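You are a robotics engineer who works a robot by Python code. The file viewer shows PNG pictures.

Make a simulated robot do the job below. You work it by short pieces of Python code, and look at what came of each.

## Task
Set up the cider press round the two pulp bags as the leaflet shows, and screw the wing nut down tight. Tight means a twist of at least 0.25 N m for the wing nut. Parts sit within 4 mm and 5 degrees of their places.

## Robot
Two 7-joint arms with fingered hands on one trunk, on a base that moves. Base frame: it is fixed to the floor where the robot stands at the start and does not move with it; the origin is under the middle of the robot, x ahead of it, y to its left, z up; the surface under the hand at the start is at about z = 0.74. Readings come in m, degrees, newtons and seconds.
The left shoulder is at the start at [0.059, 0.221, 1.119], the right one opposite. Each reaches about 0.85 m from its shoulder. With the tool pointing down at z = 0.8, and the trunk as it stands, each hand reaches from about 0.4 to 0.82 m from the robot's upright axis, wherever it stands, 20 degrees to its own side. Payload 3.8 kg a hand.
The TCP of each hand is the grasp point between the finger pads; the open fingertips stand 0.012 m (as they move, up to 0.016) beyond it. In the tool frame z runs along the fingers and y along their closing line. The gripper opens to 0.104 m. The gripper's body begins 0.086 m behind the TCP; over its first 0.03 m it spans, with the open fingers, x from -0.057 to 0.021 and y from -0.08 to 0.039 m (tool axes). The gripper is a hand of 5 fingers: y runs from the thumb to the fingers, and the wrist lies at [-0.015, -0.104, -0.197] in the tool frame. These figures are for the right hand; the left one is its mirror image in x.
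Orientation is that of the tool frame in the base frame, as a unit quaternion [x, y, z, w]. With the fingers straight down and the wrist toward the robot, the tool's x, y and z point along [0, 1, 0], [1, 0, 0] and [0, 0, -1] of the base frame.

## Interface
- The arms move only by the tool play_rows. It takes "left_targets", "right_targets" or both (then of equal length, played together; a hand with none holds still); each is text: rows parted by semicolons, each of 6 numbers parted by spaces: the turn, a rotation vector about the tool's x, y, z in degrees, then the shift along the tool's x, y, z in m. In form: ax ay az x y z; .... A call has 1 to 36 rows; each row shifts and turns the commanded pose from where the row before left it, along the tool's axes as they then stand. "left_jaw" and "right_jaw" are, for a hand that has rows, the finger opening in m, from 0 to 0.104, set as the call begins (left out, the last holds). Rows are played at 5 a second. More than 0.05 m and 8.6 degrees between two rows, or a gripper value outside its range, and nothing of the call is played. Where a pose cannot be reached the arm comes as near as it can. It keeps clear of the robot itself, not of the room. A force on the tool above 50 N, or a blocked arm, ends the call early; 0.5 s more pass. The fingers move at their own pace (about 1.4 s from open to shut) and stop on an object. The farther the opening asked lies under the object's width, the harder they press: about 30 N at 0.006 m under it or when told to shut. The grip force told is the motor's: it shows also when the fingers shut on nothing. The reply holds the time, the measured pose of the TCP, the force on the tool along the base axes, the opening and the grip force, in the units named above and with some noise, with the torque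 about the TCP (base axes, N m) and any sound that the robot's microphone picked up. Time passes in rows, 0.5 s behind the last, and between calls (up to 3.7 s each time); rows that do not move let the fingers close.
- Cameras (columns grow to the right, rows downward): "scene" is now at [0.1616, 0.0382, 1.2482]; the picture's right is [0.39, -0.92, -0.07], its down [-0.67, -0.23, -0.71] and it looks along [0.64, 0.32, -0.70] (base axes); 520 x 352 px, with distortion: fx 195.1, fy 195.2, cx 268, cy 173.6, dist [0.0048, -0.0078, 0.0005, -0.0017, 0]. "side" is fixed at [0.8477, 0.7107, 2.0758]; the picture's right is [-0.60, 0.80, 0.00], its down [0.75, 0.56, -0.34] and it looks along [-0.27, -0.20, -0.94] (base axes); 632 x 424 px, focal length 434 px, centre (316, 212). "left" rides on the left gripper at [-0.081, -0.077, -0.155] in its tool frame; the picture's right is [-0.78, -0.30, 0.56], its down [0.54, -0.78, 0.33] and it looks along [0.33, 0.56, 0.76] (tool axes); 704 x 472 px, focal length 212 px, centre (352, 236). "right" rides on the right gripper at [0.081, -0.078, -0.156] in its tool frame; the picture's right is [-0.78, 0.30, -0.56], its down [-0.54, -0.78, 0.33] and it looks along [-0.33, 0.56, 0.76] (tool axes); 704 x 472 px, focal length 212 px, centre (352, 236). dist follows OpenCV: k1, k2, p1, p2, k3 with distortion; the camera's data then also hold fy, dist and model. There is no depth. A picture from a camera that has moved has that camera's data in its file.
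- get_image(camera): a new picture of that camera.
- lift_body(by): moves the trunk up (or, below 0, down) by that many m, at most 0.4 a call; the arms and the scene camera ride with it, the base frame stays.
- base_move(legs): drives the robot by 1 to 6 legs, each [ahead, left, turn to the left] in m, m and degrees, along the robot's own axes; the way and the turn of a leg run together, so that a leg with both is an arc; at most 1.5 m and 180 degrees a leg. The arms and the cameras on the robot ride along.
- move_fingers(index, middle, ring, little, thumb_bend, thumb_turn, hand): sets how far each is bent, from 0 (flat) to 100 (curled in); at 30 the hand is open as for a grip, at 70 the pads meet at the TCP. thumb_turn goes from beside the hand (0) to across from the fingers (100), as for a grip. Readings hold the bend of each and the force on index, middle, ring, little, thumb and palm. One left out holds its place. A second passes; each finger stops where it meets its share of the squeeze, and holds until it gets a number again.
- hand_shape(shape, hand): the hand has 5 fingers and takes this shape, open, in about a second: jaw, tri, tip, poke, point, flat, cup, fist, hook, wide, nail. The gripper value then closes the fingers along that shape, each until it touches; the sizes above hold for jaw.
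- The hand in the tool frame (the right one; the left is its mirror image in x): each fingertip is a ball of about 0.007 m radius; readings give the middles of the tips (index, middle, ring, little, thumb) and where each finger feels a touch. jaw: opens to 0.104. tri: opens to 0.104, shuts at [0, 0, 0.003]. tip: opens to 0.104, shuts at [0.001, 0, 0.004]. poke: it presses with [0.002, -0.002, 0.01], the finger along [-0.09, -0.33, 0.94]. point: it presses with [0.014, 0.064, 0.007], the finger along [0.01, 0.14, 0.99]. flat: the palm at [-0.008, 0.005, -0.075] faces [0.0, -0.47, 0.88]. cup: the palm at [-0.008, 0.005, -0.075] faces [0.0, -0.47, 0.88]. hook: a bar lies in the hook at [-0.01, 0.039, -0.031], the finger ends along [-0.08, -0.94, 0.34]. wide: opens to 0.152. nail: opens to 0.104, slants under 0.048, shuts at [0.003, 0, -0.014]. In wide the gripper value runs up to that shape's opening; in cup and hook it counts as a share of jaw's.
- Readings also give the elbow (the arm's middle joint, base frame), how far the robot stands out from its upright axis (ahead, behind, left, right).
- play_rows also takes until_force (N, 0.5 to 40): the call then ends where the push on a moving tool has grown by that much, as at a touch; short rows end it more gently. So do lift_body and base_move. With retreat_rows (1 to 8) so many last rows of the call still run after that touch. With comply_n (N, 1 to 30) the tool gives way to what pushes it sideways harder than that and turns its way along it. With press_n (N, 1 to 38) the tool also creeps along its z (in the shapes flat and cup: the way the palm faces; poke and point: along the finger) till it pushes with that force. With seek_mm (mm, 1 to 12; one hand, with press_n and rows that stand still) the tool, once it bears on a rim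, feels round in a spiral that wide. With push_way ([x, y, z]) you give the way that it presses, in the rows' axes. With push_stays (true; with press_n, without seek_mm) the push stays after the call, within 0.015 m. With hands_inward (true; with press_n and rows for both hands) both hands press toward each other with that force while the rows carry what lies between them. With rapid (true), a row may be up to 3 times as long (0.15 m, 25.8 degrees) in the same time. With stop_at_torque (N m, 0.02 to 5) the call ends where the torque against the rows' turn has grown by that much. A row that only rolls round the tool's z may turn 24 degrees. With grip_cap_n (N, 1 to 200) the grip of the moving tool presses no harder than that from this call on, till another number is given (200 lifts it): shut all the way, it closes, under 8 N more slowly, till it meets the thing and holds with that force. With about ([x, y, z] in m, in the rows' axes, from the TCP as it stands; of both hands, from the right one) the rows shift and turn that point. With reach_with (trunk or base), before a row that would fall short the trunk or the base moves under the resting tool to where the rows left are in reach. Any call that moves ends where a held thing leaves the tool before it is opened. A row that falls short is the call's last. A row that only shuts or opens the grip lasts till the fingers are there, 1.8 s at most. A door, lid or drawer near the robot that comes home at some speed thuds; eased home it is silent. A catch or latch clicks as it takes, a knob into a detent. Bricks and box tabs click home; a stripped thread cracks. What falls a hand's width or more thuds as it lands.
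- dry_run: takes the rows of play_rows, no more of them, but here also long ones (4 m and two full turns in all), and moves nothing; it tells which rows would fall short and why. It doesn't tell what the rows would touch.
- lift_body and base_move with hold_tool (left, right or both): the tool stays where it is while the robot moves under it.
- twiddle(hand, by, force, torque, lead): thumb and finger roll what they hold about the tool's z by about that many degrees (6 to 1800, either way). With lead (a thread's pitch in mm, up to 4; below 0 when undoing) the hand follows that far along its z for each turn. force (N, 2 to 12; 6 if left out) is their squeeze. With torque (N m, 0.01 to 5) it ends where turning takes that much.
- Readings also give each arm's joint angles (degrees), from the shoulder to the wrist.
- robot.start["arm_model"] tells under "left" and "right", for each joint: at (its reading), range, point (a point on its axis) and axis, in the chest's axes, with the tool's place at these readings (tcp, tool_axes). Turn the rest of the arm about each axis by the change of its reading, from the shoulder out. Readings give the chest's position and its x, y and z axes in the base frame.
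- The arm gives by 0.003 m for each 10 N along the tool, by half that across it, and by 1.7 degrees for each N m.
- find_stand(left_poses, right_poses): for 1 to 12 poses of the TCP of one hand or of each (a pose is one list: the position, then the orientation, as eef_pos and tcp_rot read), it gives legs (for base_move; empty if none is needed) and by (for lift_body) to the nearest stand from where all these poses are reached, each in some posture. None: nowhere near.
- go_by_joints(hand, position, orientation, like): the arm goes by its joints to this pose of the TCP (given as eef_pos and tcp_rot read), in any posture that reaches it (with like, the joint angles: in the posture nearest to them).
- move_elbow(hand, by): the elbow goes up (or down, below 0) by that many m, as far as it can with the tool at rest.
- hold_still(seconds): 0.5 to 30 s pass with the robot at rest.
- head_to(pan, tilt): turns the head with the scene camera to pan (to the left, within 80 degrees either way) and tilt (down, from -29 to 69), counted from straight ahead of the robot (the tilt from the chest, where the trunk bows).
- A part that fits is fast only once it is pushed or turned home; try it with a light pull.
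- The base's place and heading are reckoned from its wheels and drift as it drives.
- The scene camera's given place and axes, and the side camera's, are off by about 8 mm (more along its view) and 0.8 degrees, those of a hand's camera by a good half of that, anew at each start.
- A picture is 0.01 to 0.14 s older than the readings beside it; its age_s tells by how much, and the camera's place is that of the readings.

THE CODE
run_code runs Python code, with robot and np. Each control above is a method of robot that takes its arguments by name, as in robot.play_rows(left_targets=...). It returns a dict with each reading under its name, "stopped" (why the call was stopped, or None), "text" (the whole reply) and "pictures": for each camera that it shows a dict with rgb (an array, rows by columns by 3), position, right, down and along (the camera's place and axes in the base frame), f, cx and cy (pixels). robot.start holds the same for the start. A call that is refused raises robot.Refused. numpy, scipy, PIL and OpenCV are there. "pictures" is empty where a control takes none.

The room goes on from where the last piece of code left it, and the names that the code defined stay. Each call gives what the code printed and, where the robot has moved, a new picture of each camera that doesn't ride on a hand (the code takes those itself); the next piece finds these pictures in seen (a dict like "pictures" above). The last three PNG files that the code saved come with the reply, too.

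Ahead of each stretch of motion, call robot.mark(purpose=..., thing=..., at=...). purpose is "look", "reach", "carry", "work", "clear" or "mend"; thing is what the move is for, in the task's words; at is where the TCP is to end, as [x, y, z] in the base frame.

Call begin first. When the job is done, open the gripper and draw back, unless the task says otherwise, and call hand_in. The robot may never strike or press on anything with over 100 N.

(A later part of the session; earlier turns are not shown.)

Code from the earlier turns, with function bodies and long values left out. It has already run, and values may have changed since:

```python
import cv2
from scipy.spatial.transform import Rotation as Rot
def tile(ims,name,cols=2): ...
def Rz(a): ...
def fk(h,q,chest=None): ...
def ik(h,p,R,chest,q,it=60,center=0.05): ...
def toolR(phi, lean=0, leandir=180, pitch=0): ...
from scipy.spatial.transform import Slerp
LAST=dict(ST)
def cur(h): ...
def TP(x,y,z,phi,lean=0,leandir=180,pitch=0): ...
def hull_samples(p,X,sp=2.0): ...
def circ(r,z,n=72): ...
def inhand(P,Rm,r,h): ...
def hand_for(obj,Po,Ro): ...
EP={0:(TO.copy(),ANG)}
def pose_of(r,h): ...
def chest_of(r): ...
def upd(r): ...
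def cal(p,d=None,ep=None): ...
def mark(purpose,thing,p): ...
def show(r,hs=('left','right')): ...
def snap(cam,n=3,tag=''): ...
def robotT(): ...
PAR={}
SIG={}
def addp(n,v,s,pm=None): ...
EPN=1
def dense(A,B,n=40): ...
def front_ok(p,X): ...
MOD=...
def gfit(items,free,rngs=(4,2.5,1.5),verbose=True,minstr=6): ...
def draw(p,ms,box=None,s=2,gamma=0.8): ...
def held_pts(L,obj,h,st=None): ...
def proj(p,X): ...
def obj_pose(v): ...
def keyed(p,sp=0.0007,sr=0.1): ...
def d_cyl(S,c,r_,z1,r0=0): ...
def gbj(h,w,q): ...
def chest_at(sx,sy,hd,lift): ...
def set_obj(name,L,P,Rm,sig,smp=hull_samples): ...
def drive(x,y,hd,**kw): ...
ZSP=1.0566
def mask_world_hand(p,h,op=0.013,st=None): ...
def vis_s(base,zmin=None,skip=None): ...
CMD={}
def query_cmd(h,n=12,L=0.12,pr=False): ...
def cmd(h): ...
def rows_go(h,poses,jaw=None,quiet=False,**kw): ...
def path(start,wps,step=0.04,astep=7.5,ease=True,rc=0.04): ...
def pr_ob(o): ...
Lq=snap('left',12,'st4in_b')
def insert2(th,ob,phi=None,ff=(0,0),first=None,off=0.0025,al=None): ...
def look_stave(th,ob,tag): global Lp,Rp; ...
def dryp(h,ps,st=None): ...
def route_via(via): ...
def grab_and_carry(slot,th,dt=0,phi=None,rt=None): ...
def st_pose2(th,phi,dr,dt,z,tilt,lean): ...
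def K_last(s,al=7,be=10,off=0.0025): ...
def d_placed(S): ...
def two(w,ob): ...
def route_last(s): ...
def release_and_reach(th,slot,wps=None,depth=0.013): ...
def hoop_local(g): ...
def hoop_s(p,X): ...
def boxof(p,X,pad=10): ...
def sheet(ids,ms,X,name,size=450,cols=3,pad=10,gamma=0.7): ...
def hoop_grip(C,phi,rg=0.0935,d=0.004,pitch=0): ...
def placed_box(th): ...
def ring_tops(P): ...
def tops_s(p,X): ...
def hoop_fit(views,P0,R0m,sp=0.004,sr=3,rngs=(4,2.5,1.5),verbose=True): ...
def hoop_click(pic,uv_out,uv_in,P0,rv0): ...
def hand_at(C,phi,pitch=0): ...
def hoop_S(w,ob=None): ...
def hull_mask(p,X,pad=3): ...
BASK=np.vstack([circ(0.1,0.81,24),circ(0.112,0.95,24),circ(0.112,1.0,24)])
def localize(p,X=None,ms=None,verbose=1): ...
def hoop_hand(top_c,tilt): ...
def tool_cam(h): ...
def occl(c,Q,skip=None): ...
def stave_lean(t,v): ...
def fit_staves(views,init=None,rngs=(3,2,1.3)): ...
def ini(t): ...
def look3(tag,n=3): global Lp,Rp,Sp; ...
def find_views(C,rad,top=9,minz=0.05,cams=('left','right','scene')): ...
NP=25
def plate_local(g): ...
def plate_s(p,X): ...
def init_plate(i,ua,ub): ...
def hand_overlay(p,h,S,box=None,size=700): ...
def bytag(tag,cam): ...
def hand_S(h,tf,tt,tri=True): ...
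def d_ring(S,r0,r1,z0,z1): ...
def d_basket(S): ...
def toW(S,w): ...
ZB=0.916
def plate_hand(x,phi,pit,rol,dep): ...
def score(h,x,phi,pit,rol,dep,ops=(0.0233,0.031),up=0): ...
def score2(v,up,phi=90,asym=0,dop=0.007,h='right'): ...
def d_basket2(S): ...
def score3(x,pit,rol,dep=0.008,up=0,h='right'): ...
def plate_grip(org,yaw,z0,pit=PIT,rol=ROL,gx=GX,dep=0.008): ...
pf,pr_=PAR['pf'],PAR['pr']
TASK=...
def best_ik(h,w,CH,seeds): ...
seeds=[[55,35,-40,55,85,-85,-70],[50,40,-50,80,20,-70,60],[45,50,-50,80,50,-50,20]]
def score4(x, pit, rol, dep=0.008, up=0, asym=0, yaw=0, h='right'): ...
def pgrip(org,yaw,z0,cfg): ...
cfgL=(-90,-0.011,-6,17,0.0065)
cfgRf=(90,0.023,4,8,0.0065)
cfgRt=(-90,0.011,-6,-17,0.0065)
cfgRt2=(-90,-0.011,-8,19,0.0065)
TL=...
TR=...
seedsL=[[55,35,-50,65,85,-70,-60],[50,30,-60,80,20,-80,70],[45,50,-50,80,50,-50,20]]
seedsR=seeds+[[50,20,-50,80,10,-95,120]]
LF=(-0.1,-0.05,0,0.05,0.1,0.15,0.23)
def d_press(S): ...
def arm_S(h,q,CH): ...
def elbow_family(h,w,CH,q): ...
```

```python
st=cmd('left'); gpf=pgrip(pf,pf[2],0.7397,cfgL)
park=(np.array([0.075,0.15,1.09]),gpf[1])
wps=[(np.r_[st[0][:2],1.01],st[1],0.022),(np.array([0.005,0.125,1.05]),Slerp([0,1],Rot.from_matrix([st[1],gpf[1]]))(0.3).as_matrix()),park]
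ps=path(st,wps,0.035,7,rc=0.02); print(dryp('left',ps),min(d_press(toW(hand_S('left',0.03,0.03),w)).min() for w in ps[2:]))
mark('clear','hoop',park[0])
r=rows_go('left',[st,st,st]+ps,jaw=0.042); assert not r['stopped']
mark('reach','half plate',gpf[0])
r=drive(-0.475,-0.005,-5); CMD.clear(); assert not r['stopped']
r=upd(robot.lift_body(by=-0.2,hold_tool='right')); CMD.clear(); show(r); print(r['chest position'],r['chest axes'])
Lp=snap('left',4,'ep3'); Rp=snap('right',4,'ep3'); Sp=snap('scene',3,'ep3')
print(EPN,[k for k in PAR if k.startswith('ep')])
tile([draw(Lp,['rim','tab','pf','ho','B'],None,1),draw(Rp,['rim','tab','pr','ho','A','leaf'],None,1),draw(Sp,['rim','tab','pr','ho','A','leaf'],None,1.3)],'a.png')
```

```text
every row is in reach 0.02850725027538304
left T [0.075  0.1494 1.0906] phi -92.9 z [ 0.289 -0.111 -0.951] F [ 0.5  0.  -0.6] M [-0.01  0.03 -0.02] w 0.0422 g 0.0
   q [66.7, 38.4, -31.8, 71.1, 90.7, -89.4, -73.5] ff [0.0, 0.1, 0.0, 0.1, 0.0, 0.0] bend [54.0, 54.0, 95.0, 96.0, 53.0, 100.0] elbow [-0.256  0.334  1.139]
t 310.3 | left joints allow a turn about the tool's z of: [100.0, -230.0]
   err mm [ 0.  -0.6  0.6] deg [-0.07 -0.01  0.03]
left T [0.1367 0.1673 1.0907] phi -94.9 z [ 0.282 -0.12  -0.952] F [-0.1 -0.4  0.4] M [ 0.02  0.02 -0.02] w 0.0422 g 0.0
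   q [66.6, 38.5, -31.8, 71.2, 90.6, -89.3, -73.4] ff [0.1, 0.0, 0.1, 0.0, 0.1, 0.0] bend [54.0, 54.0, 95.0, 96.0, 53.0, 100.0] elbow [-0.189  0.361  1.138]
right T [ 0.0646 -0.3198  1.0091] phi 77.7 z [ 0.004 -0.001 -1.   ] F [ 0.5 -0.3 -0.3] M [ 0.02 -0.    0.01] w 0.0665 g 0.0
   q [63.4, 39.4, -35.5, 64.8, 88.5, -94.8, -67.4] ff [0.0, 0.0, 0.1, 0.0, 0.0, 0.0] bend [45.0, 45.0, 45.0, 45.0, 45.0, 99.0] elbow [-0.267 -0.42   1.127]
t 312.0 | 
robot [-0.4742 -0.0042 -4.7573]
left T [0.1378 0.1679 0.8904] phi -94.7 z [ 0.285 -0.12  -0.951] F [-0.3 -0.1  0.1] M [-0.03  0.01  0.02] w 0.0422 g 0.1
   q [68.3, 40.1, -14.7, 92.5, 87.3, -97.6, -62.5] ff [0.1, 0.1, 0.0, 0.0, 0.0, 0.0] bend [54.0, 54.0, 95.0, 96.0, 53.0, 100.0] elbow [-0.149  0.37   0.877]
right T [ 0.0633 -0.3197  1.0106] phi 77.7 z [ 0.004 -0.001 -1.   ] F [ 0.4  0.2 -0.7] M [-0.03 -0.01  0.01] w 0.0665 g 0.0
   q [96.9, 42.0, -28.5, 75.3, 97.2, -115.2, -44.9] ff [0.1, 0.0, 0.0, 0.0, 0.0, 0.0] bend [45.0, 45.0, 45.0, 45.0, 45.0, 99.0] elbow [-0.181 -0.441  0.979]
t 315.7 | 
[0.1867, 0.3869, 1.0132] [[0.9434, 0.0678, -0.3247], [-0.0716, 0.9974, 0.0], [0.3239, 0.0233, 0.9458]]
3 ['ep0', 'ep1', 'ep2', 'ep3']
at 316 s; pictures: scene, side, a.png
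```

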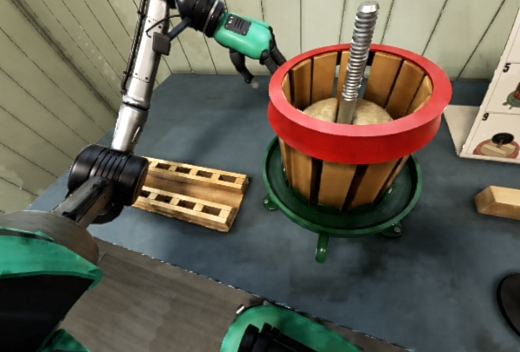

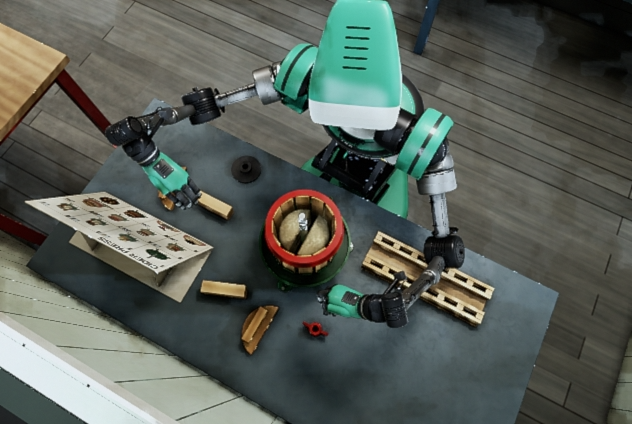

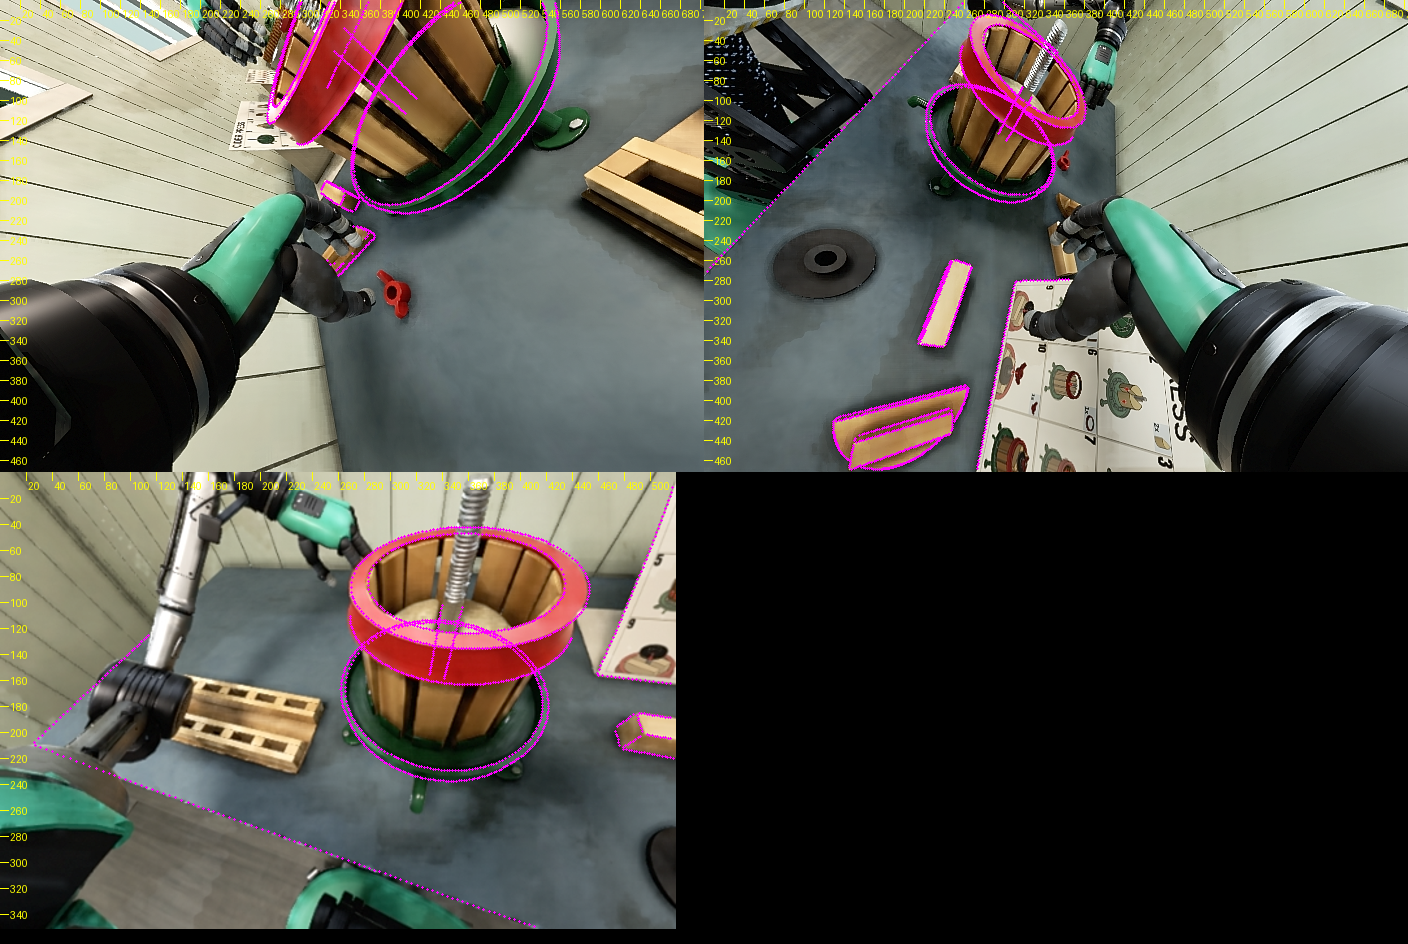

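```python
VW=[hull_mask(mask_world_hand(Lp,'right',0.066),BASK),hull_mask(mask_world_hand(Rp,'left',0.042),BASK),hull_mask(mask_world_hand(mask_world_hand(Sp,'left',0.042),'right',0.066),BASK)]
for p_,v in zip((Lp,Rp,Sp),VW): keyed(p_,*((0.002,0.3) if p_['cam']=='scene' else ())); v['key']=p_['key']
gfit([(VW[0],['rim','pf','B']),(VW[1],['rim','tab','A','pr','leaf']),(VW[2],['rim','tab','leaf'])],['ep3']+[v['key'] for v in VW],rngs=(3,2,1.3),verbose=2)
print(robotT(),cur('left')[0],cur('right')[0])
P,Rm=hoop_fit([Lp,Rp,Sp],np.r_[0,0,0.983],np.eye(3),rngs=(3,2,1.3)); HOOPC=P[:2].copy()
CH=chest_of(LAST); q0=np.radians(LAST['left_joint angles'])
def ik_j3(h,w,CH,q,j3):
    q1=q.copy()
    for it in range(15): q1[2]=np.radians(j3); q1,e,m_=ik(h,*w,CH,q1,it=6,center=0)
    return q1,e,m_
pre=(gpf[0]+[-0.012,0.004,0.055],gpf[1])
for j3 in(-45,-60,-75):
    q1,e,m_=ik_j3('left',pre,CH,q0,j3); q2,e2,m2=ik('left',*gpf,CH,q1,center=0)
    D=[]
    for s in np.linspace(0,1,21):
        q=q0+(q1-q0)*s; p_,R_,pts,_=fk('left',q,CH); S=toW(hand_S('left',0.028,0.028),(p_,R_)); D.append([d_press(S).min(),d_press(arm_S('left',q,CH)).min(),(S[:,2]-S[:,3]).min(),pts[3][2]])
    print(j3,np.degrees(q1).round(),round(e,4),'min',np.min(D,0).round(3),'at grip',np.degrees(q2).round(),fk('left',q2,CH)[2][3].round(2),d_press(arm_S('left',q2,CH)).min().round(3))
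```

```text
ep3 [0.0001 0.0021 0.2012] sd [0.0006 0.0006 0.0675]
pic140612102489728 [ 0.0003 -0.0002  0.0001 -0.0378  0.1026 -0.0662] sd [0.0005 0.0006 0.0005 0.0703 0.0642 0.0822]
pic140612101122624 [ 0.0008 -0.0003 -0.0006 -0.0006 -0.082   0.1633] sd [0.0005 0.0005 0.0004 0.0559 0.0583 0.0634]
pic140612102598592 [-0.0004  0.0005  0.      0.0642  0.0288  0.0335] sd [0.0007 0.0008 0.0005 0.0983 0.0595 0.069 ]
  left ep3 [('rim', 312, 0.12), ('pf', 49, 0.35), ('B', 63, 0.26)]
  right ep3 [('rim', 170, 0.1), ('tab', 82, 0.32), ('A', 146, 0.12), ('pr', 474, 0.17), ('leaf', 78, 0.19)]
  scene ep3 [('rim', 222, 0.1), ('tab', 123, 0.62), ('leaf', 66, 0.16)]
[-0.4736 -0.0048 -4.6988] [0.1384 0.1681 0.8904] [ 0.0644 -0.3195  1.0106]
ho [-0.0006  0.0027  0.9828 -0.2156 -0.047 ] sd [0.0001 0.0001 0.0001 0.0338 0.0533]
  left ep3 [('ho', 309, 0.12)]
  right ep3 [('ho', 335, 0.24)]
  scene ep3 [('ho', 439, 0.19)]
-45 [ 89.  17. -45.  56.  82. -75. -68.] 0.0 min [0.029 0.042 0.817 0.874] at grip [ 87.  14. -46.  48.  82. -70. -74.] [-0.07  0.23  0.91] 0.035
-60 [ 96.  22. -60.  56.  96. -68. -68.] 0.0 min [0.029 0.049 0.817 0.874] at grip [ 92.  18. -60.  48.  96. -65. -74.] [-0.07  0.25  0.93] 0.043
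-75 [103.  24. -75.  56. 109. -62. -69.] 0.0 min [0.026 0.054 0.817 0.874] at grip [ 98.  20. -75.  48. 109. -59. -76.] [-0.07  0.26  0.96] 0.047
at 316 s; pictures: none, as the robot has not moved
```

```python
q1,e,m_=ik_j3('left',pre,CH,q0,-55)
r=gbj('left',pre,q1); CMD.pop('left',None)
Lp=snap('left',4,'pf pre'); localize(Lp,None,['rim','B'],verbose=1)
pf0=PAR['pf'].copy(); addp('pf',pf0,[0.002,0.002,1.5]); Lq=dict(Lp); Lq.pop('key')
gfit([(Lq,['pf'])],['pf'],rngs=(3,2,1.3),verbose=2); print(pf0)
draw(Lq,['pf'],[260,160,440,340],4.5).save('a.png')
query_cmd('left',pr=True)
```

```text
left T [ 0.2524 -0.0113  0.8296] phi -92.8 z [ 0.285 -0.111 -0.952] F [ 0.3 -0.  -0.1] M [ 0.02  0.01 -0.02] w 0.0422 g 0.0
   q [92.9, 19.9, -52.8, 55.9, 89.2, -71.5, -67.1] ff [0.0, 0.0, 0.0, 0.0, 0.0, 0.0] bend [54.0, 54.0, 95.0, 96.0, 53.0, 100.0] elbow [-0.072  0.258  0.936]
t 317.4 | 
Traceback (most recent call last):
  File "code153", line 3, in <module>
    Lp=snap('left',4,'pf pre'); localize(Lp,None,['rim','B'],verbose=1)
                                ~~~~~~~~^^^^^^^^^^^^^^^^^^^^^^^^^^^^^^^
  File "code131", line 10, in localize
    gfit([(q,ms or ['rim','tab','A','leaf'])],[p['key']],rngs=(2.5,1.5),verbose=verbose)
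    ~~~~^^^^^^^^^^^^^^^^^^^^^^^^^^^^^^^^^^^^^^^^^^^^^^^^^^^^^^^^^^^^^^^^^^^^^^^^^^^^^^^^
  File "code40", line 91, in gfit
    s=least_squares(f,z,max_nfev=12); z=s.x
  File "code40", line 89, in f
    e=np.concatenate([a for o in rs(unpack(z)) for a in o])/0.35; c=max(1.0,rng/2)
      ~~~~~~~~~~~~~~^^^^^^^^^^^^^^^^^^^^^^^^^^^^^^^^^^^^^^^
ValueError: need at least one array to concatenate
at 317 s; pictures: scene, side
```

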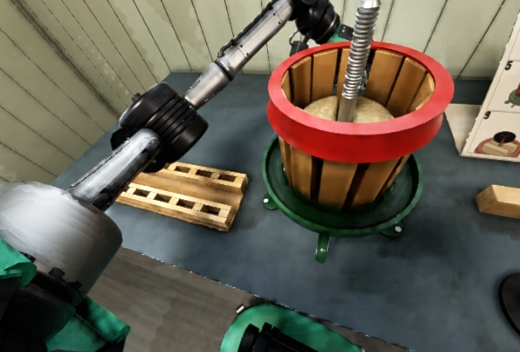

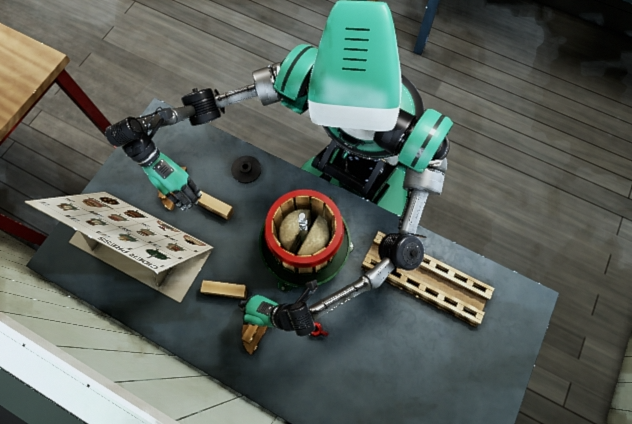

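```python
pf0=PAR['pf'].copy(); addp('pf',pf0,[0.002,0.002,1.5]); Lq=dict(Lp); Lq.pop('key',None)
gfit([(Lq,['pf'])],['pf'],rngs=(3,2,1.3),verbose=2); print(pf0)
tile([draw(Lq,['pf'],[260,160,460,360],3.5),draw(Lq,['pf','B','rim'],None,1)],'a.png')
query_cmd('left',pr=True)
```

```text
pf [ 0.2788  0.025  -0.9429] sd [0.0002 0.0001 0.1476]
  left pf pre [('pf', 296, 0.35)]
[ 0.2774  0.0269 -1.1242]
cmd left 12 [ 0.2523 -0.0123  0.8295] meas-cmd mm [0.  1.  0.1] deg [-0.03  0.22  0.11] res 0.11
at 317 s; pictures: scene, side, a.png
```

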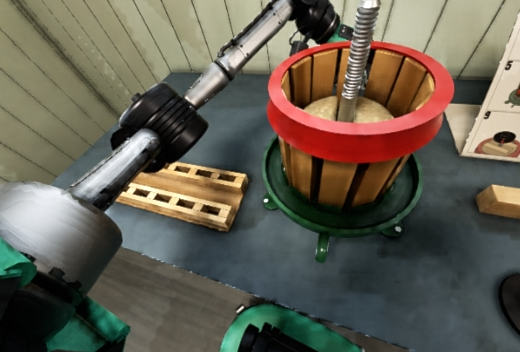

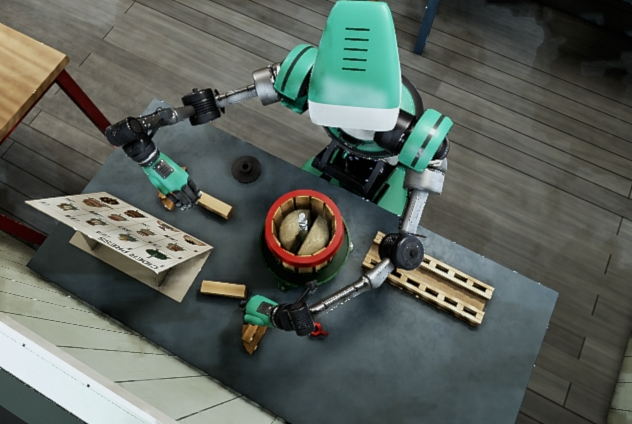

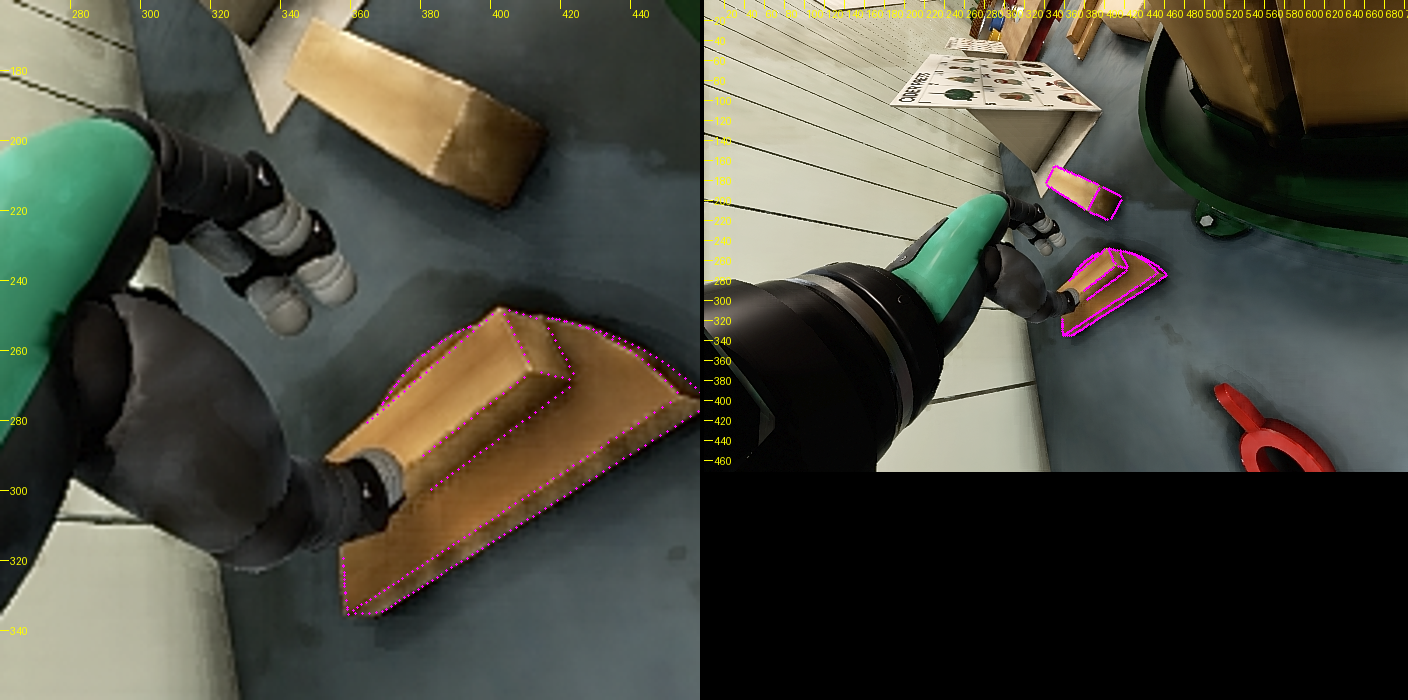

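```python
PL_=plate_local(PAR['pg'])
def plate_fit(views,P0,R0m,name='po',sig=(.002,.002,.002,2,2,2),rngs=(4,2.5,1.4),verbose=2,vis=False):
    c0=np.array([0,-0.0435,0.03]); set_obj(name,PL_-c0,P0+R0m@c0,R0m,list(sig),vis_s(plate_s) if vis else plate_s)
    gfit([(v,[name]) for v in views],[name],rngs=rngs,verbose=verbose); P_,R_=obj_pose(PAR[name]); return P_-R_@c0,R_
pf=PAR['pf']; P,Rm=plate_fit([Lq],np.r_[pf[:2],0.7397],Rz(pf[2]),sig=(.002,.002,.002,.3,.3,1),rngs=(2,1.3)); print(P)
cfgL=(-90,-0.011,-6,17,0.0085)
gpf=pgrip(P,PAR['po'][5],P[2],cfgL); print(gpf[0])
ps=path(cmd('left'),[(gpf[0]+[-0.003,0,0.022],gpf[1],0.02),(gpf[0]-[0,0.0005,0.0008],gpf[1],0.014)],0.02,7,rc=0.008); print(dryp('left',ps))
r=rows_go('left',ps)
r=rows_go('left',[ps[-1]],jaw=0.0,grip_cap_n=15); print(r['left_fingertips'],r['left_touch'])
Lp=snap('left',4,'pf grip'); P,Rm=plate_fit([Lp],P,Rm); print(P)
POB=inhand(P,Rm,LAST,'left'); draw(Lp,['po'],[280,170,480,370],4).save('a.png')
```

```text
po [ 0.2772 -0.0175  0.7722  0.0712 -0.1942 -0.9344] sd [0.0003 0.0003 0.0005 0.2335 0.2195 0.1616]
  left pf pre [('po', 296, 0.18)]
[0.278  0.0261 0.7422]
[ 0.2654 -0.0169  0.7752]
every row is in reach
left T [ 0.2663 -0.0173  0.7727] phi -92.8 z [ 0.289 -0.107 -0.951] F [-0.1 -0.3 -0.7] M [-0.01 -0.04  0.01] w 0.0422 g 0.1
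   q [89.8, 16.0, -52.6, 48.0, 88.2, -67.7, -74.2] ff [0.1, 0.0, 0.0, 0.0, 0.1, 0.0] bend [54.0, 54.0, 95.0, 96.0, 53.0, 100.0] elbow [-0.072  0.239  0.925]
t 318.9 | left joints allow a turn about the tool's z of: [10.0, -180.0]
   err mm [ 0.9  0.1 -1.7] deg [ 0.15 -0.03 -0.06]
left T [ 0.2663 -0.0171  0.7724] phi -92.8 z [ 0.289 -0.107 -0.951] F [-0.2  0.3 -0.4] M [ 0.02 -0.    0.  ] w 0.0196 g 15.1
   q [89.8, 16.0, -52.6, 48.0, 88.2, -67.7, -74.2] ff [6.3, 6.8, 0.0, 0.0, 12.9, 0.1] bend [64.0, 64.0, 99.0, 100.0, 61.0, 100.0] elbow [-0.072  0.239  0.925]
t 320.6 | left joints allow a turn about the tool's z of: [10.0, -180.0]
   err mm [ 0.9  0.3 -2. ] deg [ 0.15 -0.03 -0.06]
[[-0.0086, 0.0147, 0.0046], [0.0094, 0.015, 0.0045], [0.0245, -0.0067, -0.0611], [0.0361, -0.0069, -0.0652], [0.0004, -0.0178, 0.0031]] [[-0.0091, 0.011, 0.0033], [0.0088, 0.0112, 0.0022], None, None, [0.0007, -0.0122, 0.0035]]
po [ 0.2771 -0.0163  0.771  -0.6778 -0.1698 -1.5193] sd [0.0003 0.0003 0.0005 0.5039 0.2685 0.191 ]
  left pf grip [('po', 258, 0.24)]
[0.2784 0.0268 0.7405]
at 321 s; pictures: scene, side, a.png
```

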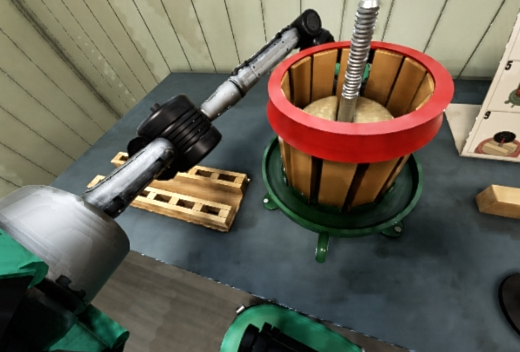

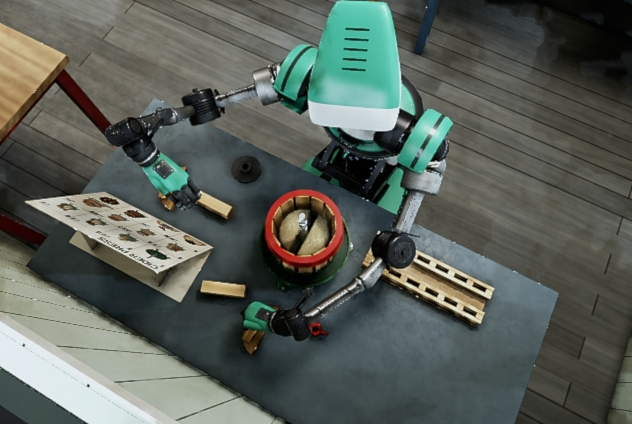

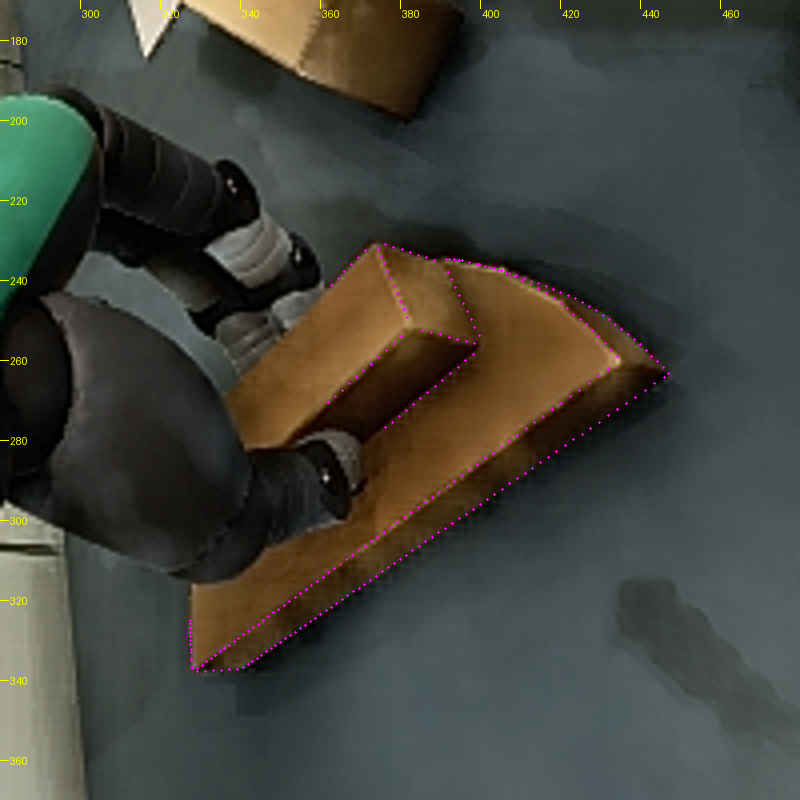

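```python
tgt=hand_for(POB,np.array([0,0,ZB+0.017]),np.eye(3))
mark('carry','half plate',tgt[0])
r=upd(robot.lift_body(by=0.1)); CMD.clear(); show(r); print(r['chest position'],r['chest axes'][0],r['left_fingertips'])
Lp=snap('left',4,'pf up'); p,R=cur('left'); P,Rm=plate_fit([Lp],p+R@POB[0],R@POB[1],sig=(.001,.001,.001,4,4,3),rngs=(5,3,1.4)); print(P)
POB=inhand(P,Rm,LAST,'left'); draw(Lp,['po'],[280,170,480,370],4).save('a.png')
def plate_S(w,ob): 
    Q=np.vstack([PL_,dense(PL_[0],PL_[NP-1],31),dense(PL_[NP],PL_[2*NP-1],31)]); return np.c_[(Q@ob[1].T+ob[0])@w[1].T+w[0],np.zeros(len(Q))]
def d_sp(S): return d_cyl(S,(0,0),0.0102,ZSP).min()
def pl_hand(x,y,z,yaw=0,ob=None): return hand_for(ob or POB,np.array([x,y,z]),Rz(yaw))
st=cmd('left')
wps=[pl_hand(0.235,0.0,0.97),pl_hand(0.17,-0.022,1.02),pl_hand(0.02,-0.028,1.02),pl_hand(0,-0.003,1.0)+(0.018,)]
fine=path(st,wps,0.008,2,rc=0.02); Hs=hand_S('left',0.015,0.018)
print('plate',min(d_press(plate_S(w,POB)).min() for w in fine),min(d_sp(plate_S(w,POB)) for w in fine),'hand',min(d_press(toW(Hs,w)).min() for w in fine))
q=np.radians(LAST['left_joint angles']); CH=chest_of(LAST); D=[]
for w in fine[::3]: q,e,m_=ik('left',*w,CH,q,it=15,center=0); D.append([d_press(arm_S('left',q,CH)).min(),-e,m_])
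print(np.min(D,0),np.degrees(q).round(),dryp('left',path(st,wps,0.035,7,rc=0.02)))
```

```text
left T [ 0.2647 -0.0173  0.8373] phi -92.7 z [ 0.291 -0.109 -0.95 ] F [ 0.1 -0.3 -0.8] M [-0.01  0.05  0.03] w 0.0189 g 15.0
   q [89.9, 5.5, -52.8, 23.4, 91.8, -67.1, -87.8] ff [6.4, 6.8, 0.1, 0.1, 13.3, 0.0] bend [64.0, 64.0, 100.0, 100.0, 61.0, 100.0] elbow [-0.093  0.188  1.035]
right T [ 0.0655 -0.3193  1.0721] phi 77.8 z [-0.004 -0.001 -1.   ] F [ 0.5  0.4 -0.2] M [-0.01  0.01 -0.01] w 0.0665 g 0.0
   q [92.9, 39.4, -32.0, 67.7, 94.3, -113.4, -50.2] ff [0.0, 0.0, 0.0, 0.0, 0.1, 0.1] bend [45.0, 45.0, 45.0, 45.0, 45.0, 99.0] elbow [-0.199 -0.428  1.063]
t 321.9 | left hand out of reach, approached as far as the arm can: row 1
[0.1584, 0.3858, 1.0869] [0.9722, 0.0699, -0.2233] [[-0.0086, 0.0147, 0.0046], [0.0079, 0.0159, 0.0045], [0.0245, -0.0052, -0.0654], [0.0367, -0.0055, -0.0702], [0.0, -0.0188, 0.003]]
po [ 0.2759 -0.014   0.8347 -1.4012  1.5822 -2.0248] sd [0.0003 0.0003 0.0005 0.4788 0.2578 0.1672]
  left pf up [('po', 259, 0.21)]
[0.2766 0.0288 0.8036]
plate 0.0038008503201970734 0.004100850320197073 hand 0.010062374294422098
[ 0.0261 -0.     24.1715] [ 93.  33. -53. 112.  85. -78. -16.] every row is in reach
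at 322 s; pictures: scene, side, a.png
```

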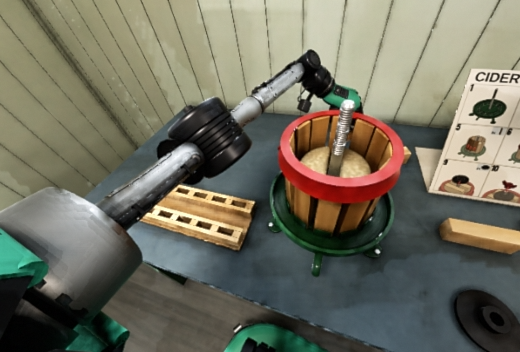

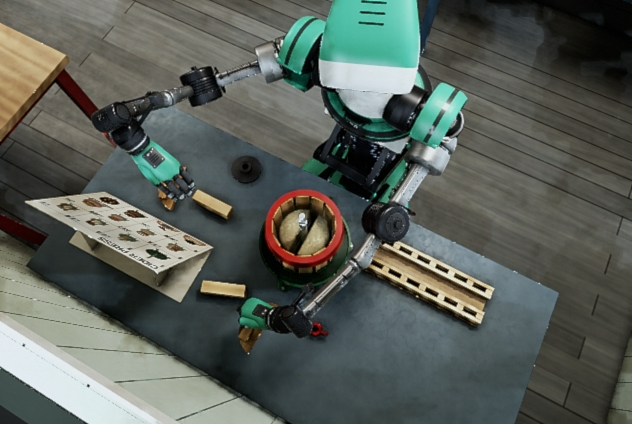

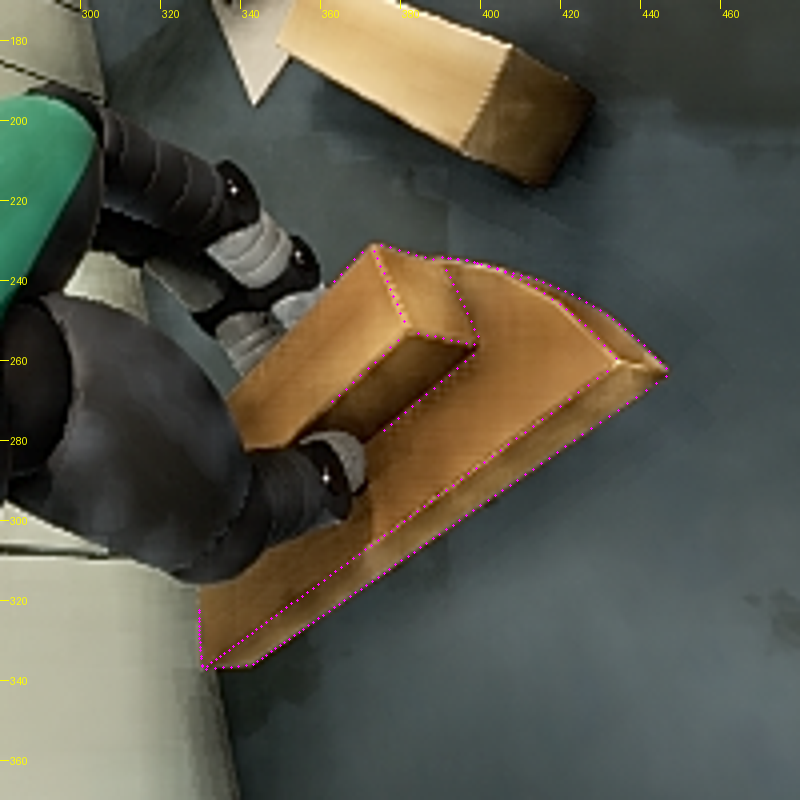

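```python
wps[-1]=pl_hand(0,-0.005,0.997)+(0.018,)
ps=path(st,wps,0.035,7,rc=0.02)
r=rows_go('left',ps); print(r['left_fingertips'])
Lp=snap('left',4,'pl1 hover'); Rp=snap('right',3,'pl1 hover'); Sp=snap('scene',3,'pl1 hover'); p,R=cur('left')
tile([draw(Lp,['ho'],None,1),draw(Rp,['ho'],None,1),draw(Sp,['ho'],[230,20,450,240],2.1)],'a.png')
```

```text
left T [-0.0117 -0.0529  1.0297] phi -91.0 z [ 0.322 -0.078 -0.944] F [ 0.4  0.1 -0.6] M [ 0.02 -0.01  0.05] w 0.0189 g 15.1
   q [90.9, 36.7, -53.0, 116.7, 85.0, -76.8, -15.3] ff [6.2, 6.6, 0.0, 0.0, 13.0, 0.1] bend [64.0, 64.0, 100.0, 100.0, 61.0, 100.0] elbow [-0.122  0.34   1.043]
t 325.3 | left joints allow a turn about the tool's z of: [160.0, -170.0]
   err mm [-0.5 -0.6  0.5] deg [-0.12 -0.13 -0.21]
[[-0.0086, 0.0147, 0.0046], [0.0079, 0.0159, 0.0045], [0.0245, -0.0052, -0.0654], [0.0367, -0.0055, -0.0702], [0.0, -0.0188, 0.003]]
at 325 s; pictures: scene, side, a.png
```

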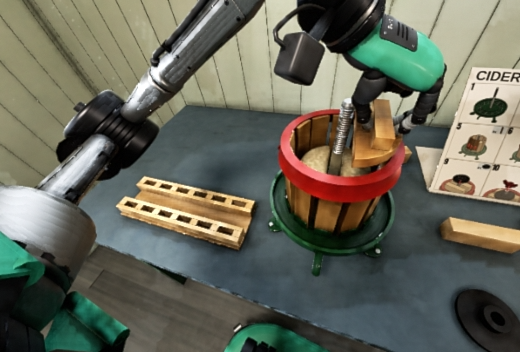

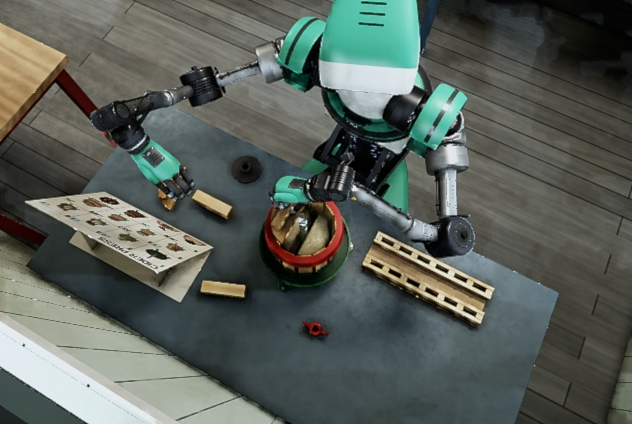

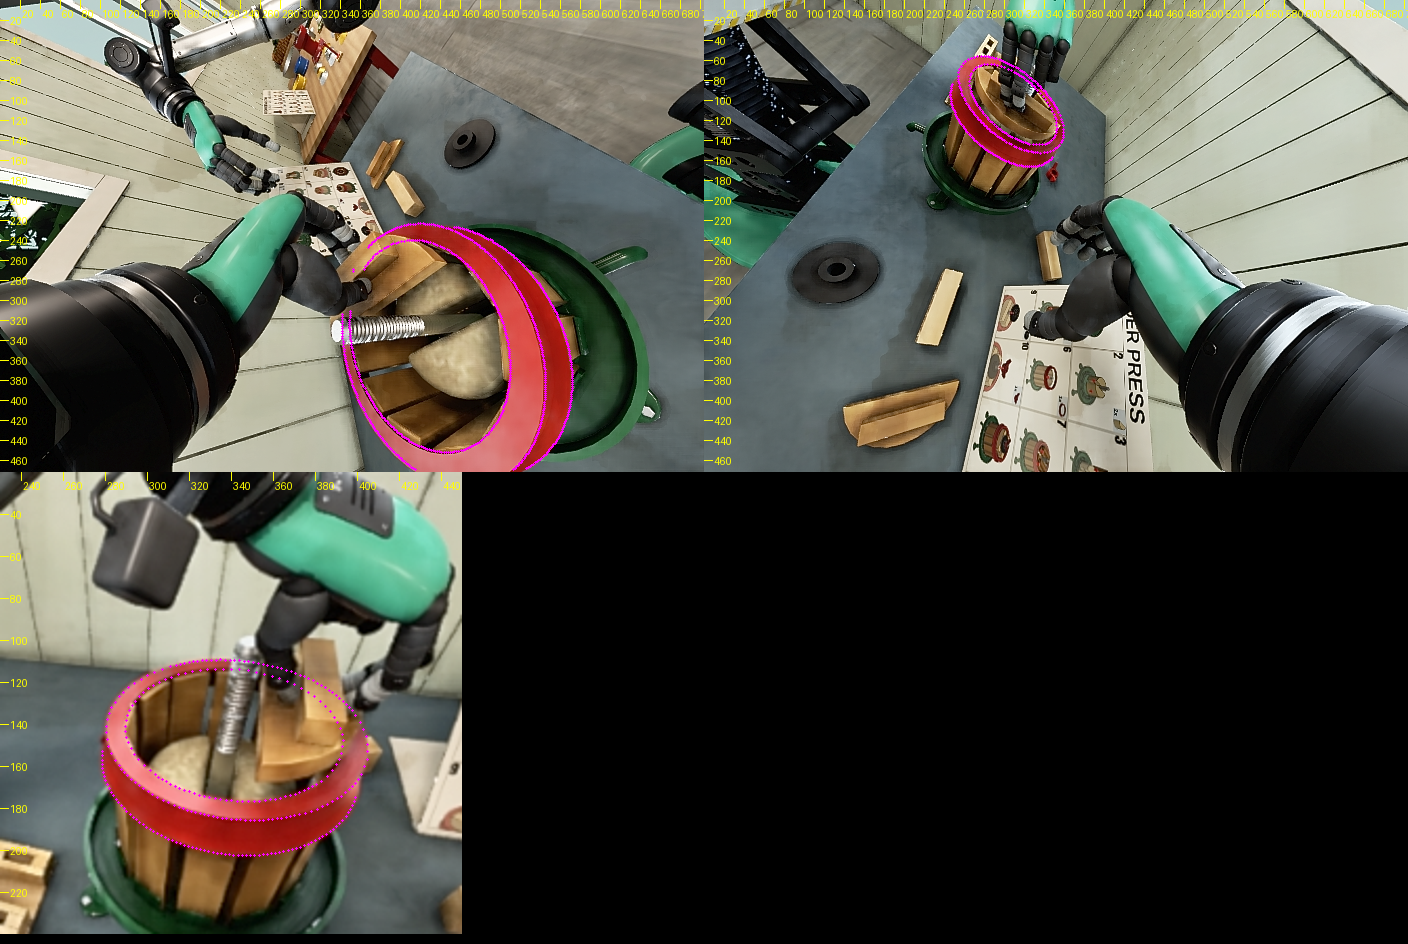

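```python
NS=48
def sp_s(p,X):
    i,j,t=hull_samples(p,X); k=(i<NS)!=(j<NS); i,j,t=i[k],j[k],t[k]; Q=X[i]*(1-t[:,None])+X[j]*t[:,None]; k=~occl(p,Q); return i[k],j[k],t[k]
sp_s.__name__='s'
addp('spr',[0.0100],[0.0005]); MOD['sp']=(lambda P_:np.vstack([circ(P_['spr'][0],0.925,NS),circ(P_['spr'][0],1.05,NS)]),sp_s)
_hs=hoop_s
def hoop_s(p,X):
    if not front_ok(p,X).all(): return np.zeros(0,int),np.zeros(0,int),np.zeros(0)
    return _hs(p,X)
def hand_mask2(p,h,tf=None,tt=None):
    st=p['state']; t=np.array(st[h+'_fingertips']); S=toW(hand_S(h,t[:2,1].mean(),-t[4,1],tri=st[h+'_shape']!='jaw'),pose_of(st,h))
    q=dict(p); c=cal(p); m=np.zeros(p['rgb'].shape[:2],np.uint8) if p.get('mask') is None else p['mask'].copy()
    for s in S:
        dd=(s[:3]-c['position'])@c['along']
        if dd>0.05:
            u=proj(c,s[:3])
            if np.abs(u).max()<3000: cv2.circle(m,(int(u[0]),int(u[1])),int(s[3]*c['f']/dd*np.linalg.norm(s[:3]-c['position'])/dd+2),1,-1)
    q['mask']=m; return q
def views_of(ps):
    out=[]
    for p_ in ps:
        keyed(p_,*((0.002,0.3) if p_['cam']=='scene' else (0.001,0.15))); v=p_
        for h in('left','right'):
            if h!=p_['cam']: v=hand_mask2(v,h)
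        out.append(v)
    return out
def reloc(VW,Xs=(),verbose=0):
    for v in VW:
        q=v
        for X in Xs: q=hull_mask(q,X,2)
        gfit([(hull_mask(q,BASK),['rim','tab','A','leaf'][:4 if AFREE else 2]+([] if AFREE else ['leaf'])),(q,['sp'])],[v['key']],rngs=(2.5,1.5),verbose=verbose)
AFREE=True
VW=views_of([Lp,Rp,Sp]); Xp=held_pts(PL_,POB,'left'); reloc(VW,[Xp],verbose=2)
Ph,Rh=hoop_fit([hull_mask(v,Xp,2) for v in VW],np.r_[HOOPC,0.983],np.eye(3),rngs=(3,2,1.3)); HOOPC=Ph[:2].copy()
SPX=MOD['sp'][0](PAR)
P,Rm=plate_fit([hull_mask(VW[0],SPX,1),VW[1],VW[2]],p+R@POB[0],R@POB[1],sig=(.002,.002,.002,2,2,2),rngs=(4,2.5,1.4)); print(P)
POB=inhand(P,Rm,LAST,'left')
sheet([Lp,Rp,Sp],['po','sp','ho'],np.vstack([MOD['po'][0](PAR),SPX]),'a.png',size=700,cols=2,pad=15)
```

```text
pic140612102365376 [ 0.0007 -0.0002 -0.0001  0.0457  0.1236 -0.0675] sd [0.0004 0.0002 0.0002 0.0288 0.049  0.0477]
  left pl1 hover [('rim', 347, 0.15), ('tab', 113, 0.13), ('A', 55, 0.2), ('leaf', 39, 0.17)]
  left pl1 hover [('sp', 78, 0.2)]
pic140612100590080 [ 0.0002 -0.0007 -0.0001 -0.0113 -0.0705  0.2099] sd [0.0005 0.0004 0.0004 0.0407 0.0661 0.0361]
  right pl1 hover [('rim', 170, 0.12), ('tab', 96, 0.26), ('A', 127, 0.27), ('leaf', 117, 0.16)]
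  right pl1 hover [('sp', 5, 0.28)]
pic140612101643072 [-0.0011 -0.0006  0.0005 -0.137   0.0889  0.0418] sd [0.0005 0.0009 0.0005 0.1012 0.057  0.0396]
  scene pl1 hover [('rim', 176, 0.12), ('tab', 91, 0.64), ('A', 120, 0.24), ('leaf', 83, 0.18)]
  scene pl1 hover [('sp', 53, 0.29)]
ho [-0.0009  0.0029  0.9834  0.2     0.1873] sd [0.0001 0.0001 0.0001 0.0756 0.0641]
  left pl1 hover [('ho', 589, 0.29)]
  right pl1 hover [('ho', 238, 0.18)]
  scene pl1 hover [('ho', 246, 0.22)]
po [-0.0012 -0.0504  1.0264 -0.0443  0.2331  0.0744] sd [0.0001 0.0001 0.0001 0.3179 0.1691 0.1606]
  left pl1 hover [('po', 216, 0.26)]
  right pl1 hover [('po', 219, 0.3)]
  scene pl1 hover [('po', 155, 0.39)]
[-0.0014 -0.0069  0.9963]
at 325 s; pictures: a.png
```

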